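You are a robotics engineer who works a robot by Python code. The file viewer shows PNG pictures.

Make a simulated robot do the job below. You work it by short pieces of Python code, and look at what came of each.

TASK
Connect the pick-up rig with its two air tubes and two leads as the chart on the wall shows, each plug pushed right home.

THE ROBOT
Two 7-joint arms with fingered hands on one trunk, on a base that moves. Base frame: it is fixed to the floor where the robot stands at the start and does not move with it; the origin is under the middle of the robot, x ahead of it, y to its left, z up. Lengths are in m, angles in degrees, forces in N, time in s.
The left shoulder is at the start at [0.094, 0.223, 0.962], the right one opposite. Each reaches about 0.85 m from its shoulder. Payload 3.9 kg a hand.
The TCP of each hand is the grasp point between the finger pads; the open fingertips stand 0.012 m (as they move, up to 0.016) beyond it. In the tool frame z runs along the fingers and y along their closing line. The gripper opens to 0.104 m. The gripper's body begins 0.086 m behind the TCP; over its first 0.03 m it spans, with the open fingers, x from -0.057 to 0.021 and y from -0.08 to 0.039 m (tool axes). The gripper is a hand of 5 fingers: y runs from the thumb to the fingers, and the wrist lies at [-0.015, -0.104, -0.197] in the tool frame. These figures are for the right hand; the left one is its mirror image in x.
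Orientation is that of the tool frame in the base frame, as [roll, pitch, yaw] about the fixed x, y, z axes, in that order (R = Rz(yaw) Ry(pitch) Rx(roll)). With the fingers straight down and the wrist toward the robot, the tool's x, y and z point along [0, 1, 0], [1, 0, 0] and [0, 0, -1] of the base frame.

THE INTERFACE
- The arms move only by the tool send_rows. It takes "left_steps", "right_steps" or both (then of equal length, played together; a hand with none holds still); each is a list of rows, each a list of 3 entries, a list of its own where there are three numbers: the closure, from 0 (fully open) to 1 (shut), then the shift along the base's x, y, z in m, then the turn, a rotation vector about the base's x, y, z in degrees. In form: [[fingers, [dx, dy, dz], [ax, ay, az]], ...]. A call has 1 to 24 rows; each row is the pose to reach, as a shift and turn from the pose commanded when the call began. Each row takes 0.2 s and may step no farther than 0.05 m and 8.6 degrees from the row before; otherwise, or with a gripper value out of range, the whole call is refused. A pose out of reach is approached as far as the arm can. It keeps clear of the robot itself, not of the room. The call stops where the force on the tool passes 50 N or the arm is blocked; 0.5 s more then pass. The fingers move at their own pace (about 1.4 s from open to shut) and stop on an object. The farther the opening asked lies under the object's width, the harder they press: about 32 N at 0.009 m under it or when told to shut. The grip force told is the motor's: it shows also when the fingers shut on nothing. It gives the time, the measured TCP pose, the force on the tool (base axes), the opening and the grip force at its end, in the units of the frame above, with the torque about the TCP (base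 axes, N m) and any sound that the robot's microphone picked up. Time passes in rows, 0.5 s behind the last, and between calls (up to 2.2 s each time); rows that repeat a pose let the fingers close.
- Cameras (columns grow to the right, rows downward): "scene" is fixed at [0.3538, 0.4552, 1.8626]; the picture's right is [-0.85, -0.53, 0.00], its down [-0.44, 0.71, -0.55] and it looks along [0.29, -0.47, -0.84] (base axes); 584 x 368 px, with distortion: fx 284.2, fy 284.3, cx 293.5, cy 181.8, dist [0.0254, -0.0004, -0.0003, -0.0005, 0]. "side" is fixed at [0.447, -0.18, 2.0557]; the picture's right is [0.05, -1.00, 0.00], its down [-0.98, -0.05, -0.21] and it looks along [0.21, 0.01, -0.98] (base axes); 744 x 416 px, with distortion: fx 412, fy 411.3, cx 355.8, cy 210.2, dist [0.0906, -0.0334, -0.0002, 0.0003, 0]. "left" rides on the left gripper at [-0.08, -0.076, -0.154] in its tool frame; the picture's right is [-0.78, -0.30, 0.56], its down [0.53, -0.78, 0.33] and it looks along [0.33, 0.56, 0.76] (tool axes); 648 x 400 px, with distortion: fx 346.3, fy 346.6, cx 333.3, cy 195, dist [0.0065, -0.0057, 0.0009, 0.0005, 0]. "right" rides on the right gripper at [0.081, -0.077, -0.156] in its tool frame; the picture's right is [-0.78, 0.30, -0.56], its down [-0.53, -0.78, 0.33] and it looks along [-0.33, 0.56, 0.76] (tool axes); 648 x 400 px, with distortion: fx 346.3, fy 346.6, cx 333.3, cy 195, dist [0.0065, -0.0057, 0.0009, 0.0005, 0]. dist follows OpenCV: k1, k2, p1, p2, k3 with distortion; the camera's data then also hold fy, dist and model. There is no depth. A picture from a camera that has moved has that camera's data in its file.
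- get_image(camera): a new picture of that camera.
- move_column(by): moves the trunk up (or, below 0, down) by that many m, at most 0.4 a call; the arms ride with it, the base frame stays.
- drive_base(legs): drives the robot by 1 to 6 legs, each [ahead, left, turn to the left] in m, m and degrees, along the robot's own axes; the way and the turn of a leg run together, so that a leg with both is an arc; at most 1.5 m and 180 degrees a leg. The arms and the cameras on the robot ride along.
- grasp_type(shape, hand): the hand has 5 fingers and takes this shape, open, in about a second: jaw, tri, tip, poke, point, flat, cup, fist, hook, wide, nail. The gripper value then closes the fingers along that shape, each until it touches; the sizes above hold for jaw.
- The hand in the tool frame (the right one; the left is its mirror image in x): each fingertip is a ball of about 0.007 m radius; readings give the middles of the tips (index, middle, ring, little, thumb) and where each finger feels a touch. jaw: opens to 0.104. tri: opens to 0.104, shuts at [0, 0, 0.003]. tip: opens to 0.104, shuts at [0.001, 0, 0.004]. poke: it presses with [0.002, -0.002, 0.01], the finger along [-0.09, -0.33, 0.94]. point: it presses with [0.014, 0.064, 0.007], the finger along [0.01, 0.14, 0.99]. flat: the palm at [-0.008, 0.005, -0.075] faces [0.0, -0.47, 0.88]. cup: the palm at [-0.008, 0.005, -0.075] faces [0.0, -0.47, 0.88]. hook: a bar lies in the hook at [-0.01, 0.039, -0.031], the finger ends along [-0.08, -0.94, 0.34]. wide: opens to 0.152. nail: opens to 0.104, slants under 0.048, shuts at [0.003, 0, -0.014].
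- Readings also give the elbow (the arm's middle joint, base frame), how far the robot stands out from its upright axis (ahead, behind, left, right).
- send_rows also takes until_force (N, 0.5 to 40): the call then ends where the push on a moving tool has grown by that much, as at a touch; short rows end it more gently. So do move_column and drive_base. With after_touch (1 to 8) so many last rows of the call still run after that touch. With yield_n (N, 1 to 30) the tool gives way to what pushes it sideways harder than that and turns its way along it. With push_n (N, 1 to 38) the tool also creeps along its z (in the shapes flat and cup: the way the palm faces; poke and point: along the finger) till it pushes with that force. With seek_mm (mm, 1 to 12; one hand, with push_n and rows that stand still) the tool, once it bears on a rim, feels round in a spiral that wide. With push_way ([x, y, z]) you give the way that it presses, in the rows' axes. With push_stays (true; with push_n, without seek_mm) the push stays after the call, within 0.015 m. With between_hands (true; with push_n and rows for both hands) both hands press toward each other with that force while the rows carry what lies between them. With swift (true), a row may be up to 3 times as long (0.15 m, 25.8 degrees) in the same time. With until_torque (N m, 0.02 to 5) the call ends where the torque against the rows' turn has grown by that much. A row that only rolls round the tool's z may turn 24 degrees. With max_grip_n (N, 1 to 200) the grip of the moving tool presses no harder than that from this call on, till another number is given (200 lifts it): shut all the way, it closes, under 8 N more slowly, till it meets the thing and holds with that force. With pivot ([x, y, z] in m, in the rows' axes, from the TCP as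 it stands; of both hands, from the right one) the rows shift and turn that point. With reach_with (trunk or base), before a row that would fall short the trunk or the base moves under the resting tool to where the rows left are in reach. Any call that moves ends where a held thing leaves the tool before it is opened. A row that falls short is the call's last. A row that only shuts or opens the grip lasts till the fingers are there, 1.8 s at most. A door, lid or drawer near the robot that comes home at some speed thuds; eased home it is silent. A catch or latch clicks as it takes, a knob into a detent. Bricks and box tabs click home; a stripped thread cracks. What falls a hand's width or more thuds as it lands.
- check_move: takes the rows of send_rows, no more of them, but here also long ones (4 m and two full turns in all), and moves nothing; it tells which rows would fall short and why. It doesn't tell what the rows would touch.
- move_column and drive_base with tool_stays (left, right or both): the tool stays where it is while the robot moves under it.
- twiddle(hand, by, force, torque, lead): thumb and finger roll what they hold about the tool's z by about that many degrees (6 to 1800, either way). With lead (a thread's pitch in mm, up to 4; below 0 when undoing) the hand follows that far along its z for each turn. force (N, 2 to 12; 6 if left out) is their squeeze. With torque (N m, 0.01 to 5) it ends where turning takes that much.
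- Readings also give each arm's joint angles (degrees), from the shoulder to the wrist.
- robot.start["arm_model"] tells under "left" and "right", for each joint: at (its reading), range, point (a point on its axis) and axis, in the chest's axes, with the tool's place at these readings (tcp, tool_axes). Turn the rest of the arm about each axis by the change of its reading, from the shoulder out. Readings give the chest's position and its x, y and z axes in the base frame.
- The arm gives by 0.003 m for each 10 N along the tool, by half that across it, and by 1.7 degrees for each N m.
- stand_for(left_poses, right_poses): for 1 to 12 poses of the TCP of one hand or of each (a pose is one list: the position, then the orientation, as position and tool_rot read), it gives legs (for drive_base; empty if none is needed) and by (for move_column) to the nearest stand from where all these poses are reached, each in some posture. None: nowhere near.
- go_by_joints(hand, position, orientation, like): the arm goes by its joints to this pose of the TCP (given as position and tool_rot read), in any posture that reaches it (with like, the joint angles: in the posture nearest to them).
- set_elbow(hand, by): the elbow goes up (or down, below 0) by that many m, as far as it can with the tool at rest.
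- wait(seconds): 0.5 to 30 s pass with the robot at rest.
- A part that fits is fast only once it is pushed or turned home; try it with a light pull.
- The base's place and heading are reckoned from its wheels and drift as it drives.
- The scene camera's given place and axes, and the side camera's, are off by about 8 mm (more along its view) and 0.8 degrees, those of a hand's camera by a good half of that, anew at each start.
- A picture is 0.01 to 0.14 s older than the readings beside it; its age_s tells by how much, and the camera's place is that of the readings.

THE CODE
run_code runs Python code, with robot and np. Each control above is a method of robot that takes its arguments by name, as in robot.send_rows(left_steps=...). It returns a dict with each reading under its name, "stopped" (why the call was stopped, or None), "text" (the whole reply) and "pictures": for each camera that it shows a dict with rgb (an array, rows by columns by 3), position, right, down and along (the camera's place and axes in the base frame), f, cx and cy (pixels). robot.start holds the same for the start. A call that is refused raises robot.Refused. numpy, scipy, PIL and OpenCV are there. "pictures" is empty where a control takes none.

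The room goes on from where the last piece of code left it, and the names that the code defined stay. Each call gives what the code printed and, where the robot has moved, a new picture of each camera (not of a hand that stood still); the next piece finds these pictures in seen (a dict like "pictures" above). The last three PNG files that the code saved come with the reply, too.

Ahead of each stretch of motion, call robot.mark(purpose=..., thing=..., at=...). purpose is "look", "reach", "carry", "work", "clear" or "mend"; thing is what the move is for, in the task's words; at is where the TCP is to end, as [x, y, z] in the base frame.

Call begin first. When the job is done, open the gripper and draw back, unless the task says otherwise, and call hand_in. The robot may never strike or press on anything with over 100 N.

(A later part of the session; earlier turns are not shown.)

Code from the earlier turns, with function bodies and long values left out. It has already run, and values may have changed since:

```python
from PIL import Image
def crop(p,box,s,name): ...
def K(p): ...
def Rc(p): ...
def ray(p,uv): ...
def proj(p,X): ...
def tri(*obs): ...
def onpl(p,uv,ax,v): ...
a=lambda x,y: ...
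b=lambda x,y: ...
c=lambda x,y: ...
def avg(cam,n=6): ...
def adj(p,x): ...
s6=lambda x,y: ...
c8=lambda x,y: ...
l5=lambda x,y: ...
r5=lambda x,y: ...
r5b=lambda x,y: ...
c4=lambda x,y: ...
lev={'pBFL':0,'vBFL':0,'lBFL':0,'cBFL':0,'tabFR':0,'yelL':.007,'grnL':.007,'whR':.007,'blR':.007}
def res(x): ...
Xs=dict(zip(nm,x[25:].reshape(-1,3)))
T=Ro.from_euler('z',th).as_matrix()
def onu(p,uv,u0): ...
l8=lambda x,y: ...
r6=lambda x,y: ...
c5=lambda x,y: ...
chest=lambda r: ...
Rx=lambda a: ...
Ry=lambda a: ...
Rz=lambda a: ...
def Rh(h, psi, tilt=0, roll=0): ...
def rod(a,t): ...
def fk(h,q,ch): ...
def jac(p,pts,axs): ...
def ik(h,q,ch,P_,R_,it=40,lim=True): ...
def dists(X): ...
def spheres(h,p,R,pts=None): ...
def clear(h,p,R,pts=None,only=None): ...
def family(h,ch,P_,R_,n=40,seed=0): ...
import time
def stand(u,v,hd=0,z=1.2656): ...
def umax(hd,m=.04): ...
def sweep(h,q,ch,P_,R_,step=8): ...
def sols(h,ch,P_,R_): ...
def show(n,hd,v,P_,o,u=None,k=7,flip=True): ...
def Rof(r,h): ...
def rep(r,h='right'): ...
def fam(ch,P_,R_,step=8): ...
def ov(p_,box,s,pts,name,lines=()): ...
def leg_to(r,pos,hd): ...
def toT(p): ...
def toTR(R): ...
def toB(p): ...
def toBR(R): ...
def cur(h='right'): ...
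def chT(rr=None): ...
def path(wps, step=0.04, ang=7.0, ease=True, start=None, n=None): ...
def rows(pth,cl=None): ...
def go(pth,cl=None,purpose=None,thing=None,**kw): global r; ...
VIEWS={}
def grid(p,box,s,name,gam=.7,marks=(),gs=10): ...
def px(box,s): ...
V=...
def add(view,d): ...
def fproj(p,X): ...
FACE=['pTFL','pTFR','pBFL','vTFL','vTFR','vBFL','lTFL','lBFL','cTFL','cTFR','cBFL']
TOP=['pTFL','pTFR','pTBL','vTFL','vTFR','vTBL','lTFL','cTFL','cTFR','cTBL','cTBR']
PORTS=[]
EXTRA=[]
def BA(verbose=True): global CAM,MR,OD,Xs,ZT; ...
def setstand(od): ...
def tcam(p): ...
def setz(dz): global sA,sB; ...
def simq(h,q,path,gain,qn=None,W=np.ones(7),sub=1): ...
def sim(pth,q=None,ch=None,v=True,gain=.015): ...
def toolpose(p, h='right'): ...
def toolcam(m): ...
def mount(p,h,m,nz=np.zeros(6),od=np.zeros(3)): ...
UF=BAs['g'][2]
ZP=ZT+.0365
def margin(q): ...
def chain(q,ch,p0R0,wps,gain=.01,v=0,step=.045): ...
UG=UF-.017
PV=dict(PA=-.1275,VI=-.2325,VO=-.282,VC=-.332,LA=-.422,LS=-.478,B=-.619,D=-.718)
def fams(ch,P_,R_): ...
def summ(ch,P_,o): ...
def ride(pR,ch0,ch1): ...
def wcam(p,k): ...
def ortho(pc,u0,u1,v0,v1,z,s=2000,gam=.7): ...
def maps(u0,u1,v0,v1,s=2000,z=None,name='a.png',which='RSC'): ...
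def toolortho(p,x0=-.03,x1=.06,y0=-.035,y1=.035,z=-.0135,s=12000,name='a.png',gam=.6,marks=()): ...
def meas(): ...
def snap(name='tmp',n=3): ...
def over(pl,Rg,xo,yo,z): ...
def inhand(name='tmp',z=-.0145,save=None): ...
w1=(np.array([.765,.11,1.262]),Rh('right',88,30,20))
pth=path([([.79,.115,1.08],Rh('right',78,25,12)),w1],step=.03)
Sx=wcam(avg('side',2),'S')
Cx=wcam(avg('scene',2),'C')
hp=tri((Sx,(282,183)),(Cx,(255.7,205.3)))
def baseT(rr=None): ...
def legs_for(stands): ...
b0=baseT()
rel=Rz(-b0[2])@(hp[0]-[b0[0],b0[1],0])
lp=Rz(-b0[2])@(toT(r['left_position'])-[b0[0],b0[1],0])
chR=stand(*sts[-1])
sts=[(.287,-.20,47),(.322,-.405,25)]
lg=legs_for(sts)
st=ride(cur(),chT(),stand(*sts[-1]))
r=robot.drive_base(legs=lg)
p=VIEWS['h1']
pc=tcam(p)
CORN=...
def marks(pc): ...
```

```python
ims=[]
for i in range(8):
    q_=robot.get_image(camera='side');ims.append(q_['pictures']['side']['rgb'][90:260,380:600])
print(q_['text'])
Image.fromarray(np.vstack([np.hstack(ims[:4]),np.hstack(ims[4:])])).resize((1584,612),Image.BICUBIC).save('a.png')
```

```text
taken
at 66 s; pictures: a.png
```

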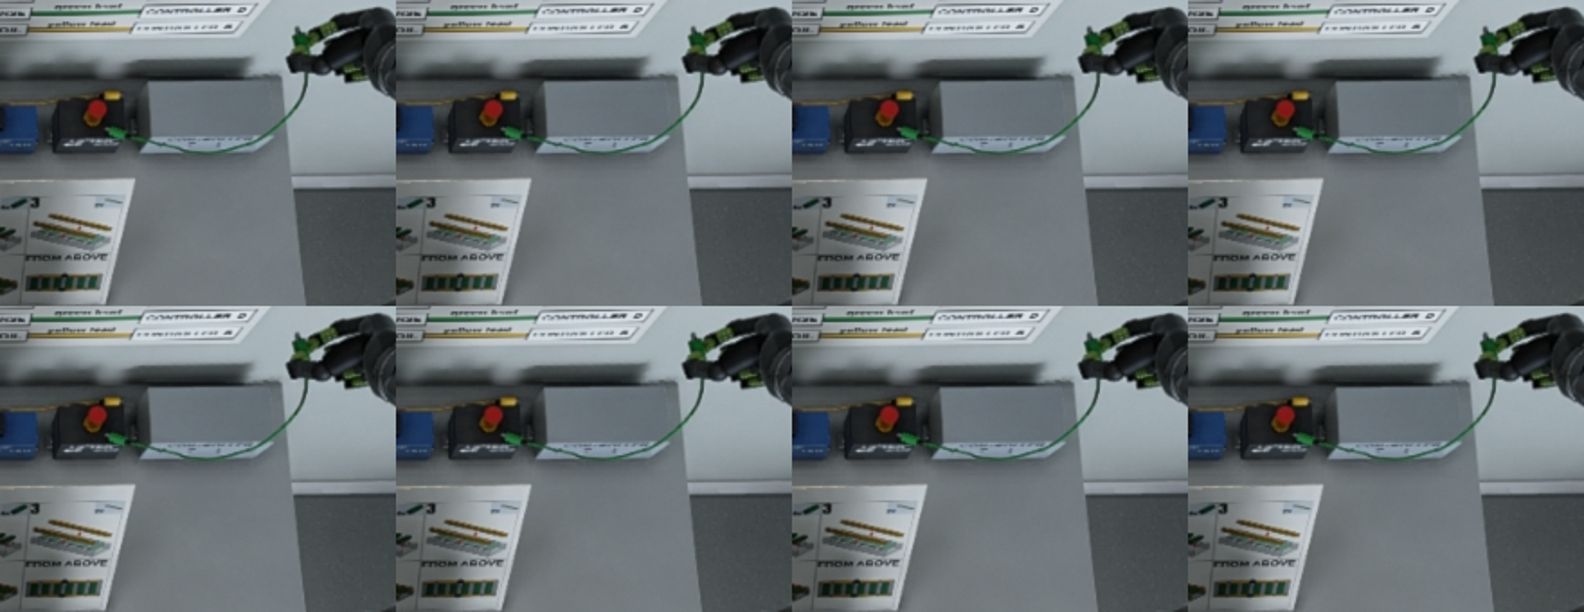

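```python
ch=chT()
for pos in[(.70,-.60),(.64,-.66),(.60,-.58),(.72,-.72)]:
    s=str(pos)
    for psi in(-170,-140,-110,-60,0,30,50,70):
        P_=np.r_[pos,.794];R_=Rh('right',psi,3,-2);al=[x_ for f in fams(ch,P_,R_) for x_ in f]
        al=[x_ for x_ in al if x_[2]>.012]
        if not al:s+=f' |{psi}: -';continue
        b_=max(al,key=lambda t:margin(t[0]).min());s+=f' |{psi}: m{margin(b_[0]).min():.0f} q3 {b_[0][2]:.0f} c{clear("right",P_+[0,0,.02],R_)[0]}'
    print(s)
q0=np.array(r['right_joint angles'])
for w in[([.73,-.58,1.20],(30,15,20)),([.72,-.60,1.18],(20,10,20)),([.74,-.62,1.20],(25,15,25))]:
    print(w,chain(q0,ch,cur(),[(w[0],Rh('right',*w[1]))],step=.02))
```

```text
(0.7, -0.6) |-170: m46 q3 -62 c0.03 |-140: m53 q3 -81 c0.03 |-110: m42 q3 -98 c0.03 |-60: m31 q3 -114 c0.03 |0: - |30: - |50: m7 q3 -140 c0.01 |70: -
(0.64, -0.66) |-170: m39 q3 -74 c0.03 |-140: m45 q3 -71 c0.03 |-110: m46 q3 -95 c0.03 |-60: m32 q3 -111 c0.03 |0: m20 q3 -120 c0.03 |30: m11 q3 -132 c0.03 |50: - |70: -
(0.6, -0.58) |-170: m28 q3 -113 c0.03 |-140: m34 q3 -107 c0.03 |-110: m37 q3 -69 c0.03 |-60: - |0: m15 q3 -120 c0.006 |30: m11 q3 -130 c-0.018 |50: m7 q3 -138 c0.016 |70: -
(0.72, -0.72) |-170: m60 q3 -70 c0.03 |-140: m49 q3 -91 c0.03 |-110: m39 q3 -105 c0.02 |-60: m31 q3 -114 c0.027 |0: m27 q3 -116 c0.03 |30: m11 q3 -135 c0.03 |50: - |70: -
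([0.73, -0.58, 1.2], (30, 15, 20)) (array([115.859 ,  77.3409, -83.1016, 133.7215, -84.617 , 115.    , -35.4993]), (0.148, 'cam', 'wall'), 0, np.float64(0.0))
([0.72, -0.6, 1.18], (20, 10, 20)) (array([ 129.2253,   78.6716, -101.17  ,  134.1296,  -81.7575,  115.    ,  -28.7698]), (0.147, 'cam', 'wall'), 0, np.float64(0.0))
([0.74, -0.62, 1.2], (25, 15, 25)) (array([104.7976,  85.8029, -71.0482, 130.4161, -84.9993, 115.    , -40.9863]), (0.141, 'cam', 'wall'), 0, np.float64(0.0))
at 66 s; pictures: none, as the robot has not moved
```

```python
for w in[([.80,-.53,1.335],(40,40,20)),([.80,-.53,1.335],(45,35,30)),([.81,-.55,1.335],(40,45,25)),([.80,-.55,1.33],(55,35,25)),([.82,-.55,1.33],(50,45,20))]:
    print(w,chain(q0,ch,cur(),[(w[0],Rh('right',*w[1]))],step=.02))
p=snap('h2');grid(p,(160,220,400,380),6,'a.png')
```

```text
([0.8, -0.53, 1.335], (40, 40, 20)) (array([108.8467,  66.5034, -59.1273, 120.7594, -96.8247, 115.    , -40.1362]), (0.147, 'cam', 'wall'), 0, np.float64(0.0))
([0.8, -0.53, 1.335], (45, 35, 30)) (array([106.0556,  67.4785, -55.9687, 112.1563, -87.559 , 112.6009, -47.884 ]), (0.119, 'cam', 'wall'), 2, np.float64(0.0))
([0.81, -0.55, 1.335], (40, 45, 25)) (array([105.1478,  72.8542, -55.7498, 121.0422, -96.1632, 108.9794, -40.0856]), (0.146, 'cam', 'wall'), 6, np.float64(0.0))
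([0.8, -0.55, 1.33], (55, 35, 25)) (array([104.9226,  72.3028, -55.3868, 112.6588, -87.5249, 108.8435, -62.9755]), (0.128, 'cam', 'wall'), 6, np.float64(0.0))
([0.82, -0.55, 1.33], (50, 45, 20)) (array([102.9315,  75.8622, -55.8852, 120.0981, -97.0787, 101.7658, -53.9661]), (0.144, 'cam', 'wall'), 9, np.float64(0.0))
at 66 s; pictures: a.png
```

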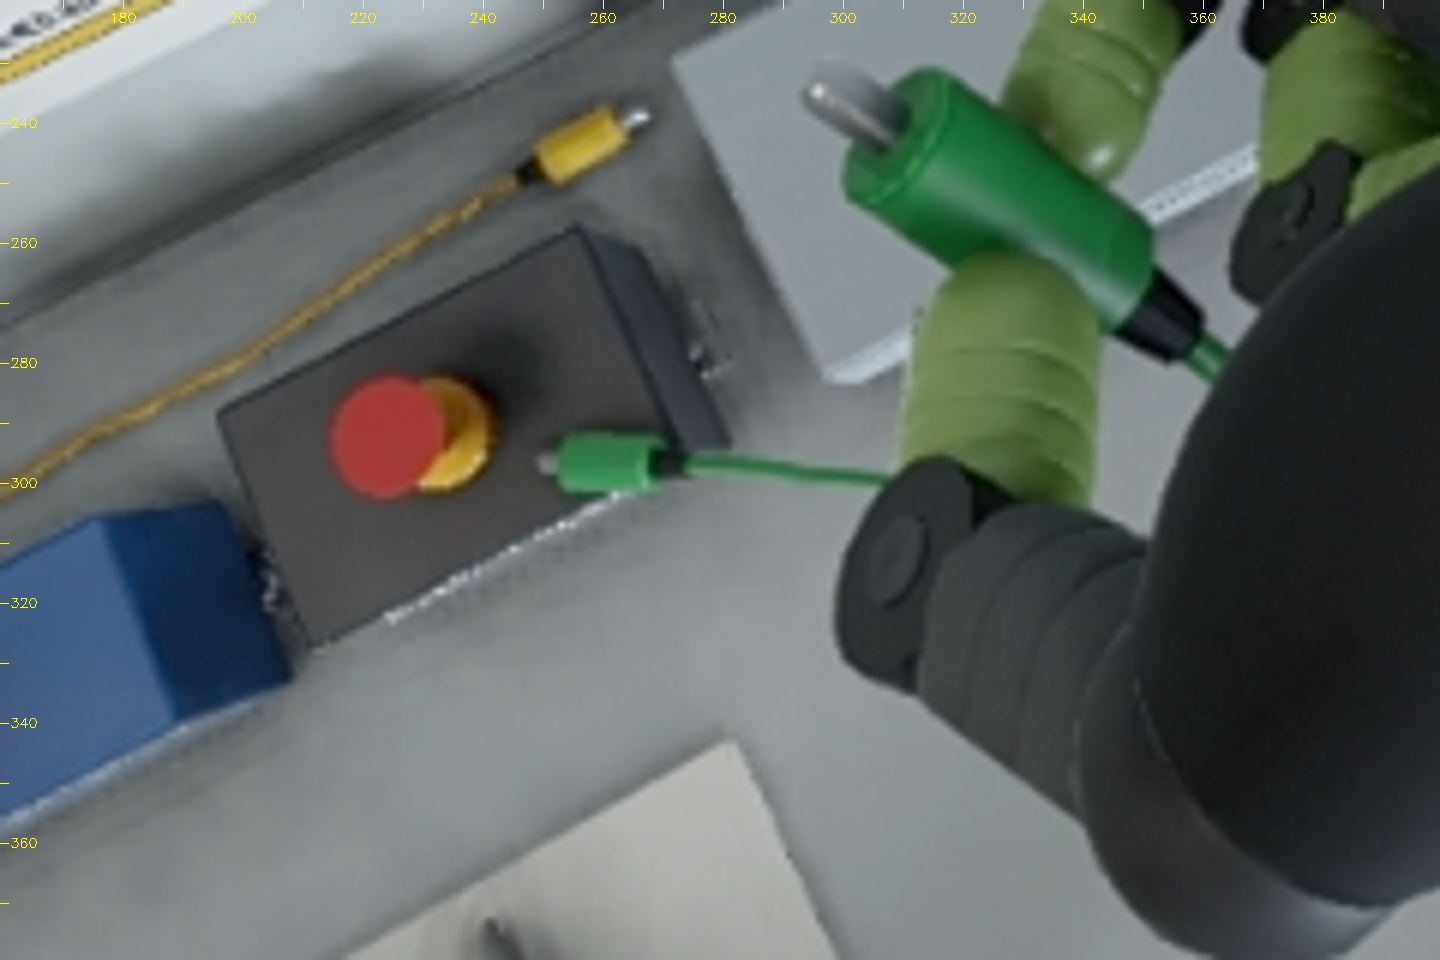

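```python
pth=path([([.81,-.55,1.335],Rh('right',40,45,25))],step=.018,ang=4)
pth+=path([([.80,-.60,1.32],Rh('right',40,45,24)),([.775,-.635,1.25],Rh('right',40,38,22))],step=.011,start=pth[-1])
print(len(pth),sim(pth,v=0))
go(pth,None,'carry','green lead')
ims=[]
for i in range(8):
    q_=robot.get_image(camera='side');ims.append(q_['pictures']['side']['rgb'][90:260,380:600])
Image.fromarray(np.vstack([np.hstack(ims[:4]),np.hstack(ims[4:])])).resize((1584,612),Image.BICUBIC).save('a.png')
_=inhand('h3',save='b.png')
```

```text
21 (array([ 88.1278,  98.2323, -49.8691, 132.0456, -92.0459,  95.6193, -54.4129]), (0.109, 'hand', 'wall'))
t 70.6 stopped None | pos [0.8129, -0.5759, 1.2512] T [ 0.774  -0.6272  1.2512] rot [-152.8, -34.9, 27.2] F [-0.7, 0.4, 0.0] w 0.0075 13.1 q [98.5, 97.7, -58.9, 132.4, -92.3, 97.4, -54.3] el [0.5819, -0.8767, 1.2725] chest [0.3123, -0.3953, 1.2654]
    right_touch : [[0.0049, 0.0065, -0.0133], None, None, None, [0.005, -0.0079, -0.0141]]
    right joints allow a turn about the tool's z of : [260.0, -90.0]
   now [ 0.7749 -0.6319  1.2512] aim [ 0.775 -0.635  1.25 ] elbow [ 0.52 -0.92  1.27] (0.254, 'wrist', 'wall')
at 71 s; pictures: scene, right, side, a.png, b.png
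```

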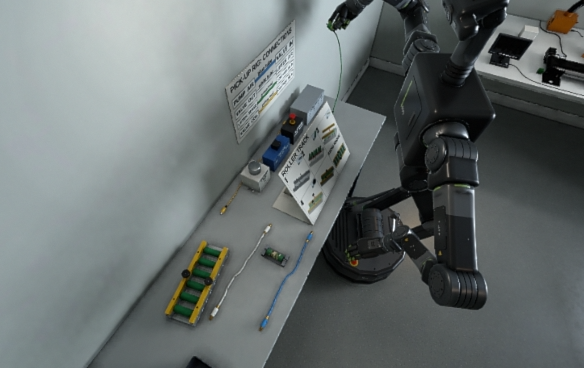

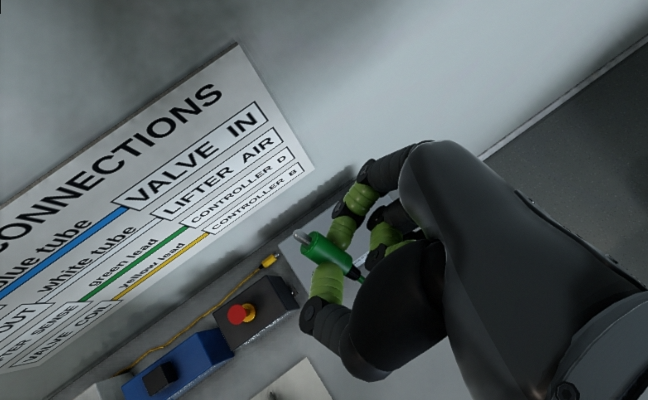

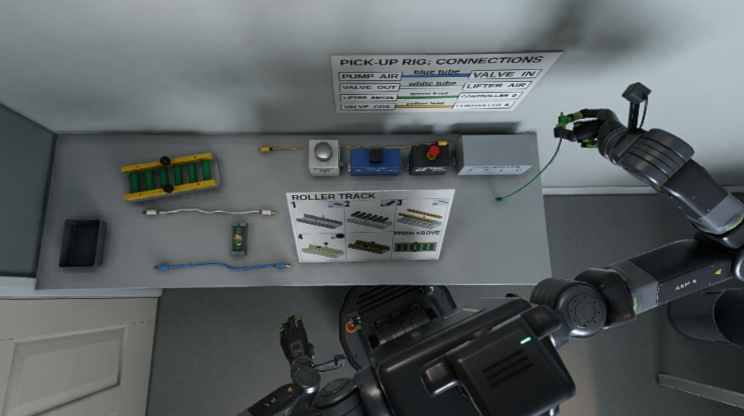

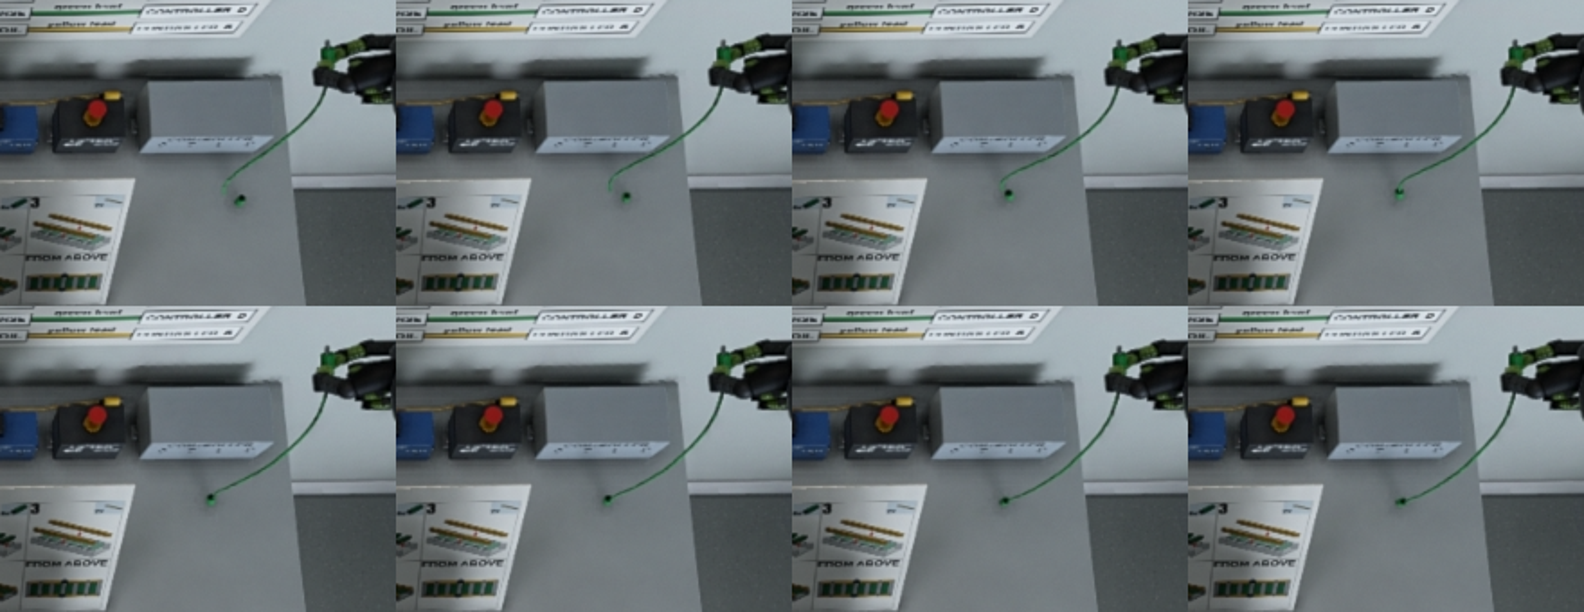

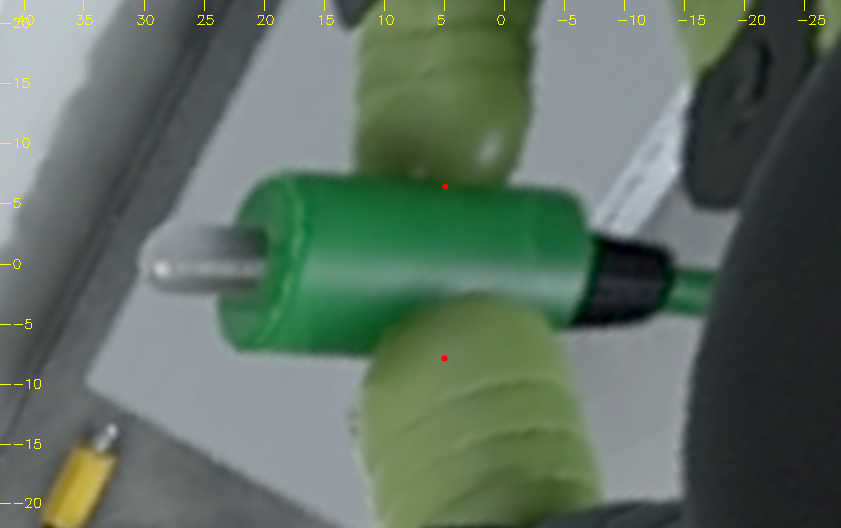

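```python
def vcam(P_,R_):
    q=toolcam(MR);q['position']=np.array(P_)+R_@q['position']
    for k in('right','down','along'):q[k]=R_@q[k]
    return q
hole=lambda n:np.array([UF,PV[n],ZP])
for P_,o in[([.75,-.55,.93],(45,15,20)),([.74,-.55,.90],(50,15,10)),([.73,-.54,.88],(45,20,15)),([.72,-.55,.87],(40,20,15)),([.72,-.56,.87],(55,15,15)),([.74,-.53,.87],(30,20,25))]:
    R_=Rh('right',*o);c_=vcam(P_,R_);s=''
    for n in('LA','LS','B','D'):
        d_=hole(n)-c_['position'];s+=f' {n}:{fproj(c_,hole(n))[0].round()} g{np.degrees(np.arcsin(d_[0]/np.linalg.norm(d_))):.0f}'
    print(P_,o,s,clear('right',np.array(P_),R_))
    print('     ',chain(np.array(r['right_joint angles']),ch,cur(),[([.755,-.575,1.19],Rh('right',38,28,20)),(P_,R_)],step=.04))
Sx=wcam(avg('side',1),'S');crop(Sx,(440,140,560,240),6,'a.png')
```

```text
[0.75, -0.55, 0.93] (45, 15, 20)  LA:[113. 250.] g8 LS:[190. 224.] g8 B:[353. 169.] g8 D:[446. 138.] g7 (0.063, 'hand', 'ctl')
      (array([  59.931 ,   75.9762,  -85.065 ,  131.6181, -133.6057,   78.9892,  -41.0829]), (0.071, 'cam', 'sheet'), 3, np.float64(0.0))
[0.74, -0.55, 0.9] (50, 15, 10)  LA:[ 82. 230.] g17 LS:[177. 210.] g17 B:[356. 172.] g16 D:[450. 153.] g13 (0.015, 'cam', 'sheet')
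      (array([  55.365 ,   71.0082,  -90.3846,  133.339 , -150.5429,   84.8654,  -37.5159]), (0.015, 'cam', 'sheet'), 0, np.float64(0.002))
[0.73, -0.54, 0.88] (45, 20, 15)  LA:[ 95. 228.] g18 LS:[185. 197.] g19 B:[368. 135.] g18 D:[470. 100.] g15 (0.014, 'cam', 'sheet')
      (array([  52.1771,   70.5488,  -92.0247,  132.5468, -153.9794,   79.9375,  -26.7779]), (0.014, 'cam', 'sheet'), 0, np.float64(0.007))
[0.72, -0.55, 0.87] (40, 20, 15)  LA:[ 56. 238.] g20 LS:[152. 197.] g21 B:[342. 118.] g20 D:[445.  75.] g17 (0.017, 'cam', 'sheet')
      (array([  49.4216,   70.1515,  -92.2377,  132.9963, -155.9202,   82.3212,  -20.8124]), (0.017, 'cam', 'sheet'), 0, np.float64(0.013))
[0.72, -0.56, 0.87] (55, 15, 15)  LA:[ 56. 163.] g20 LS:[161. 153.] g22 B:[366. 132.] g20 D:[476. 121.] g17 (0.016, 'cam', 'sheet')
      (array([  50.7594,   74.9977,  -91.785 ,  131.8689, -152.5953,   73.0446,  -41.1454]), (0.016, 'cam', 'sheet'), 0, np.float64(0.008))
[0.74, -0.53, 0.87] (30, 20, 25)  LA:[111. 281.] g11 LS:[189. 225.] g12 B:[362. 102.] g11 D:[465.  29.] g9 (0.038, 'wrist', 'sheet')
      (array([  51.8959,   69.121 ,  -88.8848,  127.7299, -144.1129,   76.1221,  -15.6356]), (0.038, 'wrist', 'sheet'), 1, np.float64(0.0))
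at 71 s; pictures: a.png
```

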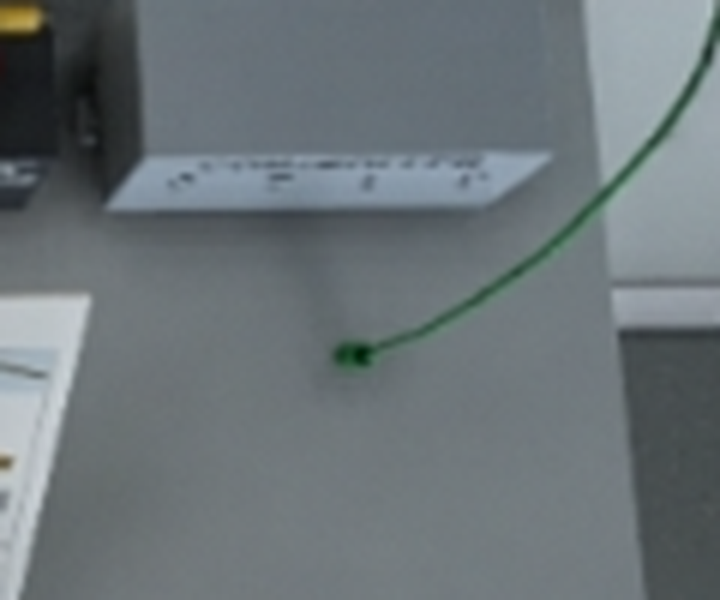

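```python
wv=([.742,-.535,.882],Rh('right',38,18,21))
pth=path([([.775,-.58,1.243],Rh('right',40,33,22)),([.775,-.53,1.205],Rh('right',38,24,22)),([.77,-.52,1.08],Rh('right',36,14,22)),([.755,-.53,.96],Rh('right',36,14,22)),wv],step=.021)
print(len(pth));q_,w_=sim(pth,v=3);print(w_)
c_=vcam(*wv);print([fproj(c_,hole(n))[0].round() for n in('LA','LS','B')])
```

```text
23
0 [ 0.775 -0.62   1.251] [ 97.  94. -58. 132. -93.  99. -52.] [ 0.54 -0.91  1.27] (0.141, 'hand', 'wall') (0.248, 'wrist', 'wall') 
3 [ 0.775 -0.562  1.236] [ 94.  79. -57. 131. -94. 108. -44.] [ 0.61 -0.87  1.28] (0.138, 'hand', 'wall') (0.231, 'wrist', 'wall') 
6 [ 0.775 -0.528  1.192] [ 90.  71. -61. 130. -97. 110. -39.] [ 0.65 -0.83  1.27] (0.134, 'cam', 'wall') (0.212, 'wrist', 'wall') 
9 [ 0.773 -0.522  1.132] [  82.   70.  -65.  131. -102.  107.  -39.] [ 0.65 -0.83  1.26] (0.114, 'hand', 'sheet') (0.201, 'wrist', 'wall') 
12 [ 0.769 -0.52   1.069] [  75.   70.  -69.  131. -109.  102.  -38.] [ 0.65 -0.83  1.24] (0.066, 'hand', 'sheet') (0.176, 'wrist', 'sheet') 
15 [ 0.762 -0.525  1.01 ] [  67.   71.  -73.  132. -118.   94.  -36.] [ 0.64 -0.84  1.22] (0.045, 'hand', 'sheet') (0.121, 'wrist', 'sheet') 
18 [ 0.754 -0.531  0.95 ] [  58.   72.  -78.  131. -128.   87.  -34.] [ 0.63 -0.84  1.21] (0.044, 'hand', 'sheet') (0.072, 'wrist', 'sheet') 
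21 [ 0.744 -0.534  0.891] [  49.   71.  -82.  129. -142.   80.  -29.] [ 0.63 -0.84  1.18] (0.04, 'hand', 'ctl') (0.042, 'wrist', 'sheet') 
22 [ 0.742 -0.535  0.882] [  48.   70.  -82.  129. -144.   79.  -28.] [ 0.63 -0.84  1.18] (0.037, 'hand', 'ctl') (0.041, 'wrist', 'sheet') 
(0.037, 'hand', 'ctl')
[array([106., 258.]), array([192., 216.]), array([370., 129.])]
at 71 s; pictures: none, as the robot has not moved
```

```python
go(pth,None,'carry','green lead')
_=inhand('h4',save='b.png');p=VIEWS['h4'];pc=tcam(p)
grid(p,(0,40,440,380),3.4,'a.png',marks=marks(pc)+[fproj(pc,hole(n))[0] for n in('LA','LS','B')],gs=10)
```

```text
t 76.3 stopped None | pos [0.7766, -0.4822, 0.8815] T [ 0.7438 -0.5314  0.8815] rot [-157.8, -16.9, 35.0] F [0.0, -0.2, 0.4] w 0.0075 13.2 q [56.9, 71.2, -92.4, 129.3, -143.6, 76.4, -25.0] el [0.6868, -0.7937, 1.1948] chest [0.3133, -0.3954, 1.2644]
    right_touch : [[0.0056, 0.0053, -0.0128], None, None, None, [0.0045, -0.0085, -0.0147]]
    right joints allow a turn about the tool's z of : [240.0, -20.0]
   now [ 0.7446 -0.5361  0.8815] aim [ 0.742 -0.535  0.882] elbow [ 0.63 -0.84  1.2 ] (0.045, 'wrist', 'sheet')
at 77 s; pictures: scene, right, side, b.png, a.png
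```

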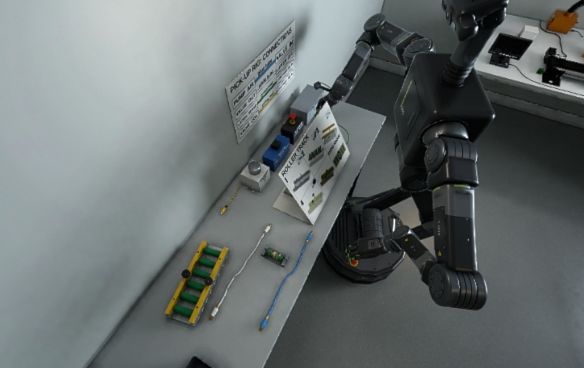

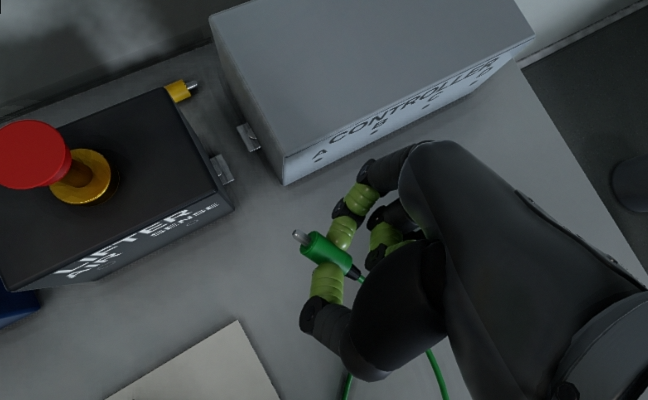

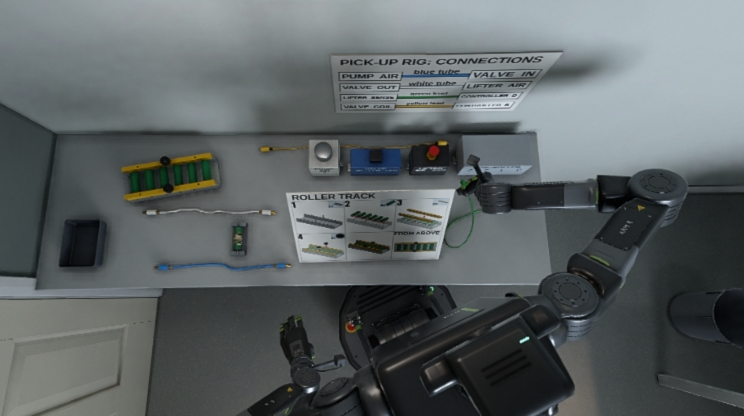

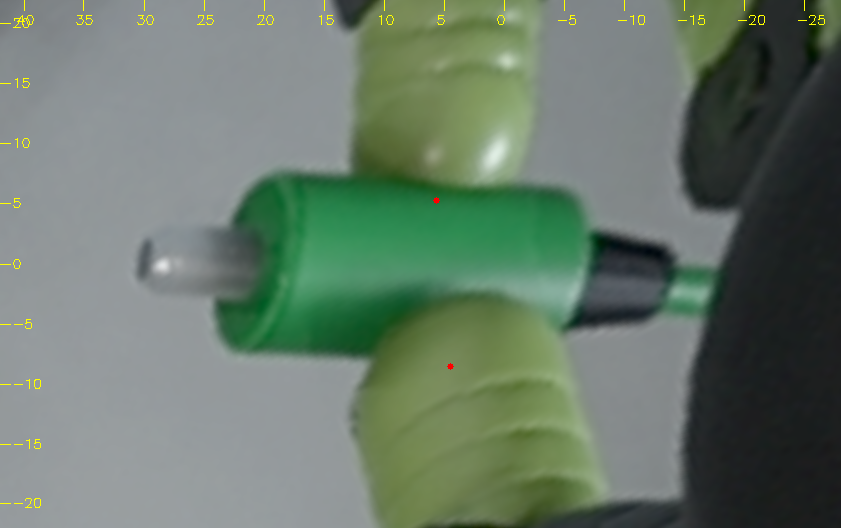

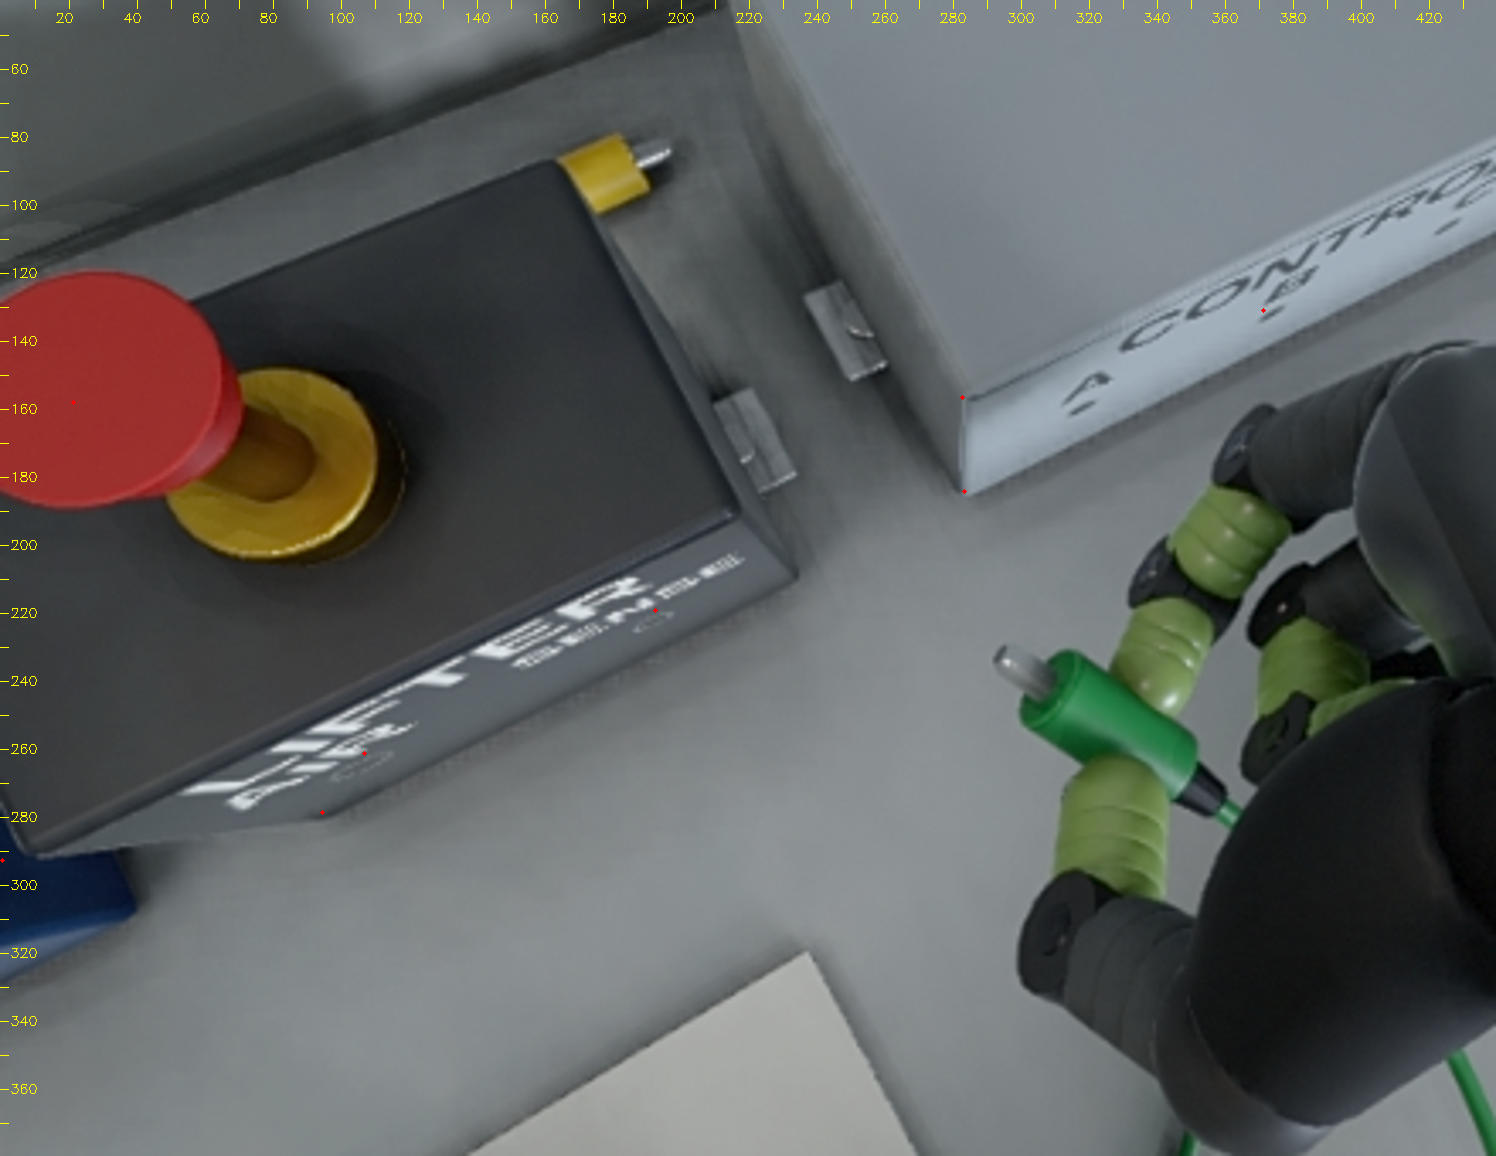

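```python
p=snap('h4',6)
grid(p,(70,175,245,300),8,'a.png',gam=.55)
grid(p,(270,20,550,195),5,'b.png',gam=.9)
grid(VIEWS['h2'],(0,200,330,400),4.5,'c.png')
```

```text
at 77 s; pictures: a.png, b.png, c.png
```

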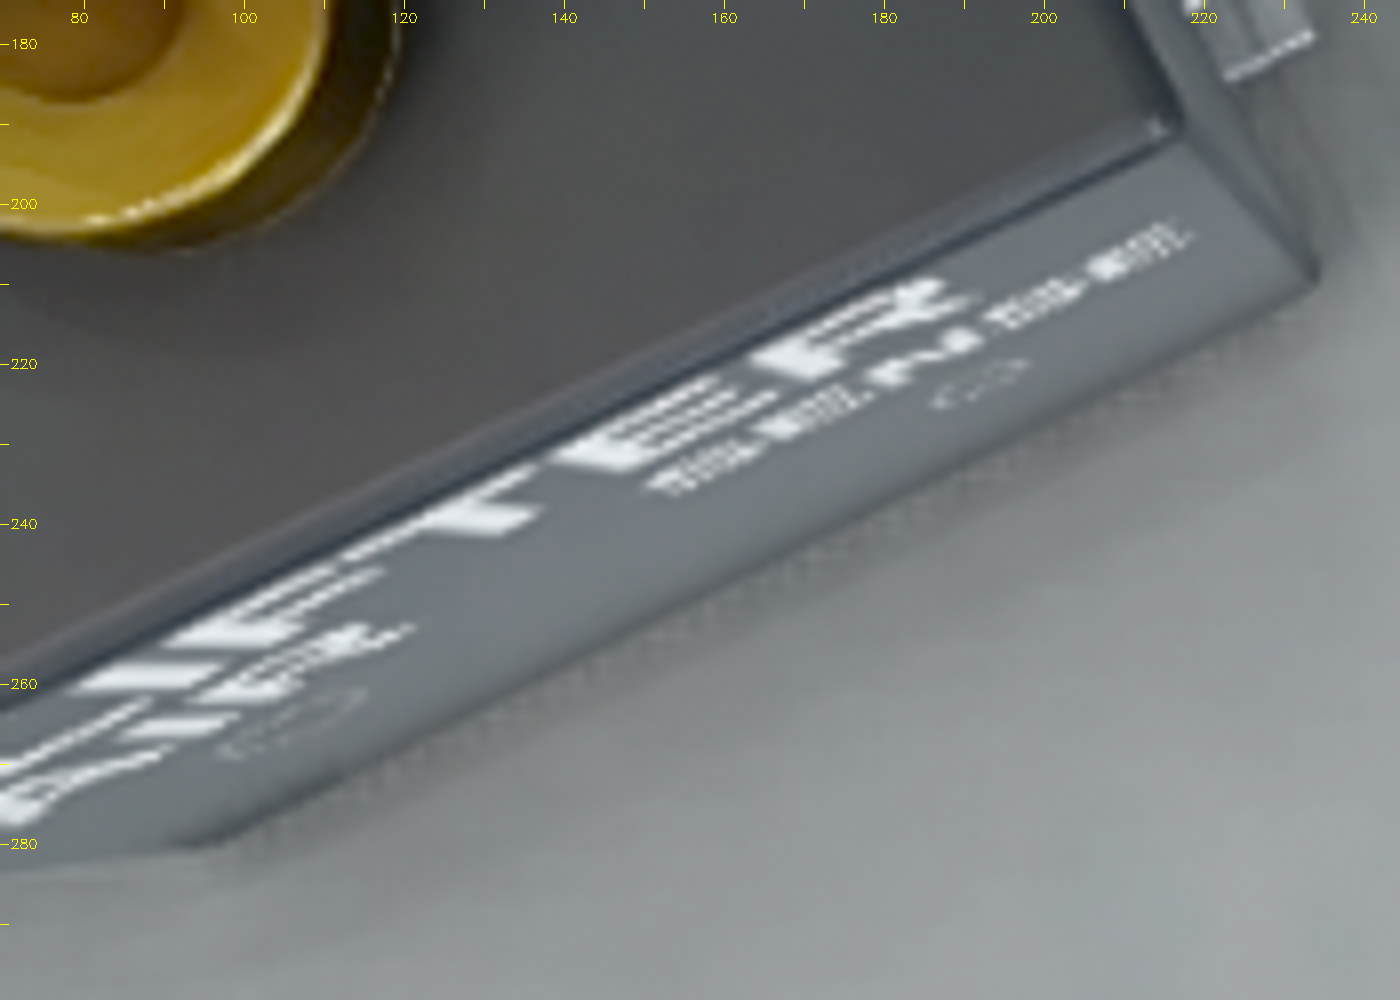

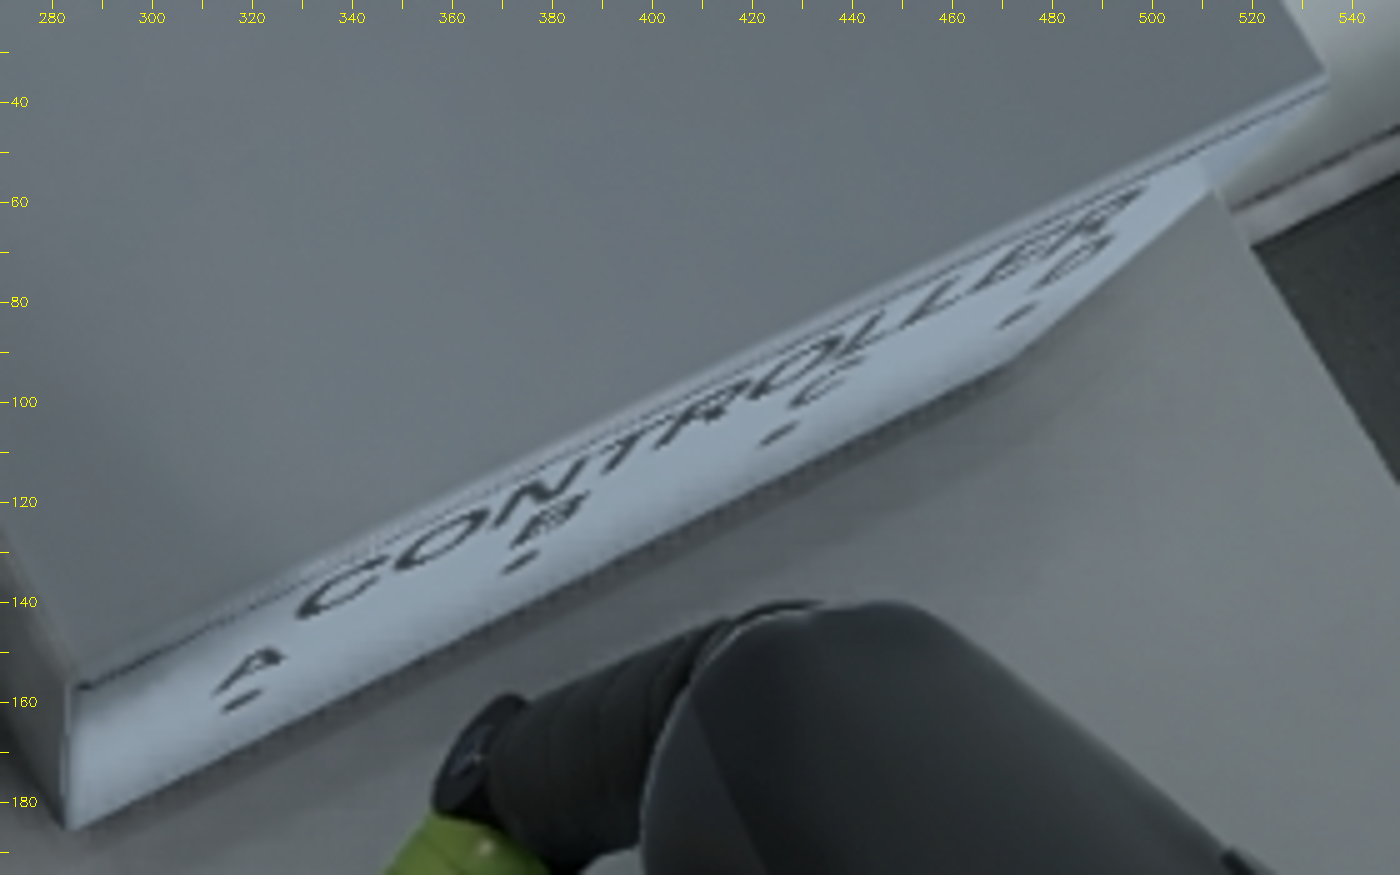

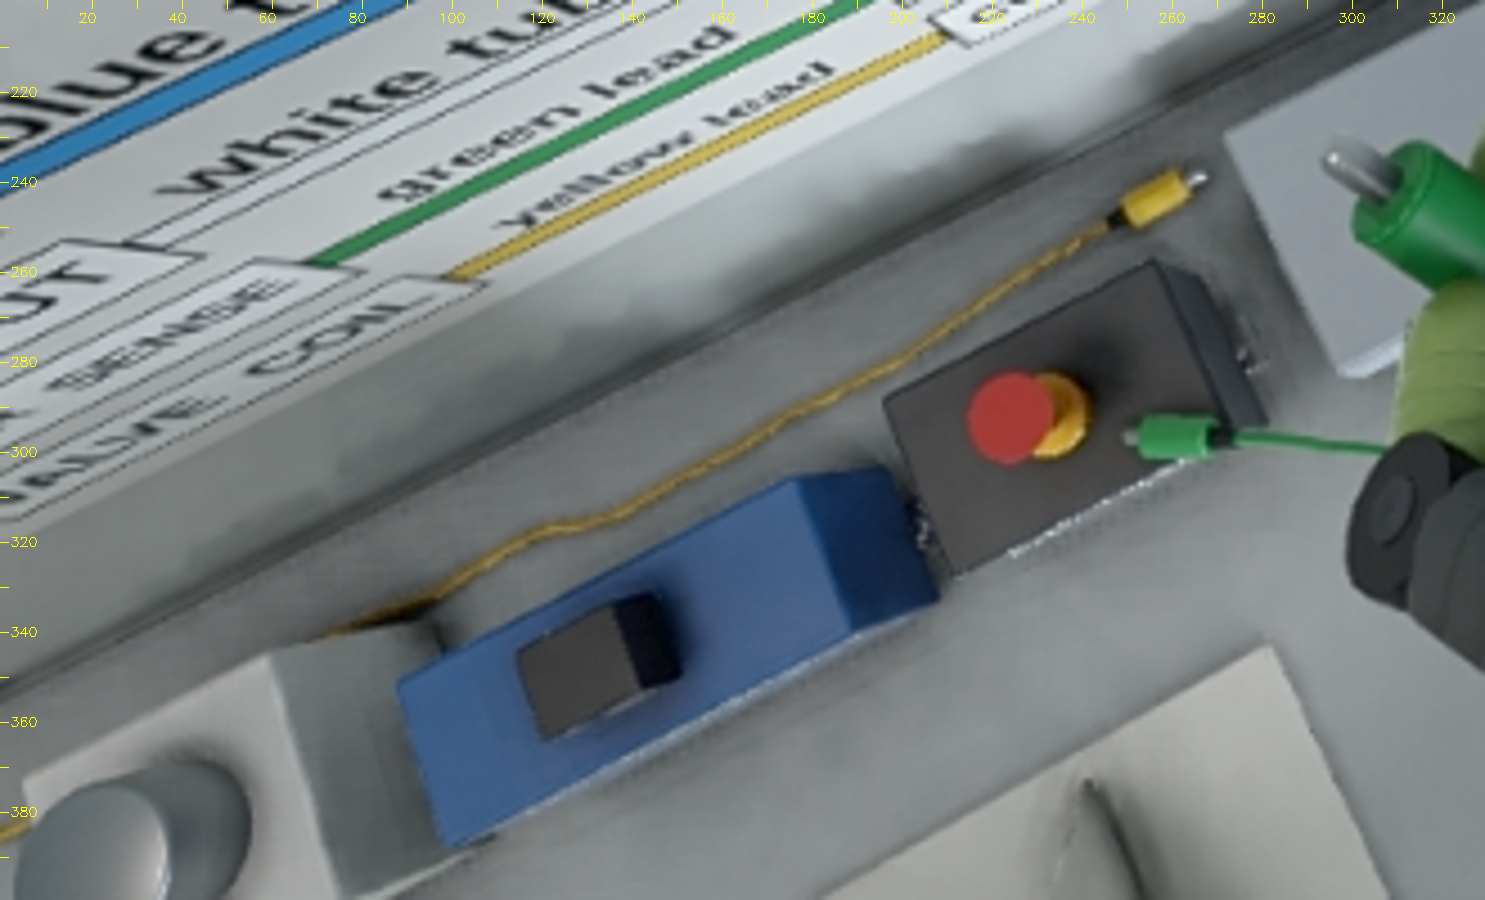

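```python
V['h4']=(VIEWS['h4'],'right',2);V['h2']=(VIEWS['h2'],'right',2)
f_=px((70,175),8);add('h4',{'LS':f_(980,384),'LA':f_(292,724),'lBFR':f_(1321,280),'lBFL':f_(214,846),'lTFR':f_(1180,135)})
f_=px((270,20),5);add('h4',{'A':f_(243,702),'B':f_(520,563),'Cc':f_(778,435),'D':f_(1016,317),'cTFL':f_(72,686),'cBFL':f_(68,830),'cTFR':f_(1329,82),'cBFR':f_(1008,363)})
f_=px((0,40),3.4);add('h4',{'lTFL':f_(28,854),'plateR':f_(808,951),'lTBR':f_(555,158),'vBFR':f_(136,912)})
f_=px((0,200),4.5);add('h2',{'pTBL':f_(22,779),'vTBL':f_(397,686),'vTFL':f_(447,848),'vTFR':f_(851,631),'vBFR':f_(940,599),'lTFL':f_(955,577),'lTBR':f_(1153,261),'lBFR':f_(1269,422),'cTBL':f_(1224,135),'cTFL':f_(1338,372),'plateR':f_(1272,645),'red':f_(1010,418)})
add('L1',{'PA':l8(588,846),'VI':l8(1008,553)});add('S',{'lTFR':s6(897,215),'lBFR':s6(862,267),'cBFR':s6(1325,267),'vBFR':s6(590,272)})
PORTS[:]=['LS','LA','A','B','Cc','D','PA','VI'];FACE+=PORTS+['lBFR','lTFR','cBFR','vBFR'];TOP+=['lTFR','lTBR'];lev.update(lBFR=0,cBFR=0,vBFR=0)
EXTRA[0]=lambda X,g:(g[0]-.8000)/.0005
t0=time.time();BA();setstand(OD[2]);print(time.time()-t0)
for n in PORTS+['pTFL','pTFR','vTFL','vTFR','vBFR','lTFL','lBFL','lTFR','lBFR','cTFL','cBFL','cTFR','cBFR','plateR','shTR']:print(n,T.T@Xs[n])
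```

```text
rms 8.31 mount [ 0.0006  0.002  -0.007   0.0024  0.0022 -0.0049] g [0.7976 0.8789 0.8127 0.012  0.7784] od {1: array([ 0.0014, -0.0026,  0.0024]), 2: array([ 0.0008, -0.0023, -0.0019])}
   g0 {'pTFR': (-0.3, 0.0), 'vTFL': (-0.3, 0.1), 'vBFL': (0.1, -0.4), 'yelL': (0.2, 0.1), 'grnL': (0.3, 0.2)} [ 0.     -0.0002 -0.0001 -0.0002 -0.      0.0001]
   g1 {'grnL': (-0.1, -0.0)} [-0.      0.0001 -0.      0.0001  0.      0.    ]
   g3 {'grnL': (-0.1, -0.0)} [ 0.      0.0001 -0.      0.     -0.     -0.    ]
   h4 {'lTFL': (-0.0, -0.4), 'lBFL': (-0.2, -0.6), 'cTFL': (-0.1, -0.3), 'cTFR': (-0.3, -0.2), 'cBFL': (-0.1, -0.3), 'LS': (0.1, 0.5), 'LA': (0.2, 0.5), 'lBFR': (-0.0, 2.0), 'lTFR': (0.1, 0.1), 'A': (0.2, 0.5), 'B': (0.3, 0.3), 'Cc': (0.3, -0.2), 'D': (0.1, -0.5), 'cBFR': (0.1, 0.2), 'plateR': (-0.2, -0.0), 'lTBR': (-0.1, 0.2), 'vBFR': (0.3, 0.1)} [-0.0002 -0.0002  0.     -0.0013  0.0035 -0.    ]
   h2 {'pTBL': (0.2, 0.3), 'vTFL': (-0.2, -0.5), 'vTFR': (-0.1, -0.7), 'vTBL': (-0.1, 0.2), 'lTFL': (-1.0, 0.1), 'cTFL': (-0.3, -0.1), 'cTBL': (-0.1, 0.2), 'red': (0.0, 0.4), 'lBFR': (1.6, -2.6), 'plateR': (0.5, 0.1), 'lTBR': (0.3, -0.4), 'vBFR': (-6.3, 0.4)} [ 0.0002  0.0002  0.0001  0.0006 -0.0008  0.    ]
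  tips [[-1.7, 0.5], [0.9, 1.1], [-0.8, -0.2], [0.0, -1.3], [1.0, 1.0], [0.9, -0.4], [-0.3, -0.7], [1.0, 0.4]]
14.553800106048584
LS [ 0.8176 -0.4655  0.7785]
LA [ 0.8182 -0.3955  0.7777]
A [ 0.8172 -0.584   0.7782]
B [ 0.8174 -0.6434  0.7784]
Cc [ 0.8175 -0.703   0.7791]
D [ 0.8179 -0.763   0.7783]
PA [ 0.8111 -0.1271  0.7994]
VI [ 0.8123 -0.2356  0.802 ]
pTFL [ 0.8102 -0.0817  0.8791]
pTFR [ 0.811  -0.1713  0.8789]
vTFL [ 0.8105 -0.2069  0.879 ]
vTFR [ 0.8109 -0.3547  0.8789]
vBFR [ 0.818  -0.3239  0.7427]
lTFL [ 0.81   -0.392   0.8788]
lBFL [ 0.8085 -0.3937  0.7978]
lTFR [ 0.8169 -0.4985  0.8429]
lBFR [ 0.8165 -0.4976  0.7399]
cTFL [ 0.8098 -0.5431  0.8788]
cBFL [ 0.8084 -0.5435  0.7976]
cTFR [ 0.809  -0.7424  0.879 ]
cBFR [ 0.8192 -0.8039  0.7188]
plateR [ 0.7306 -0.4601  0.7648]
shTR [ 0.6908 -0.4659  1.0622]
at 77 s; pictures: none, as the robot has not moved
```

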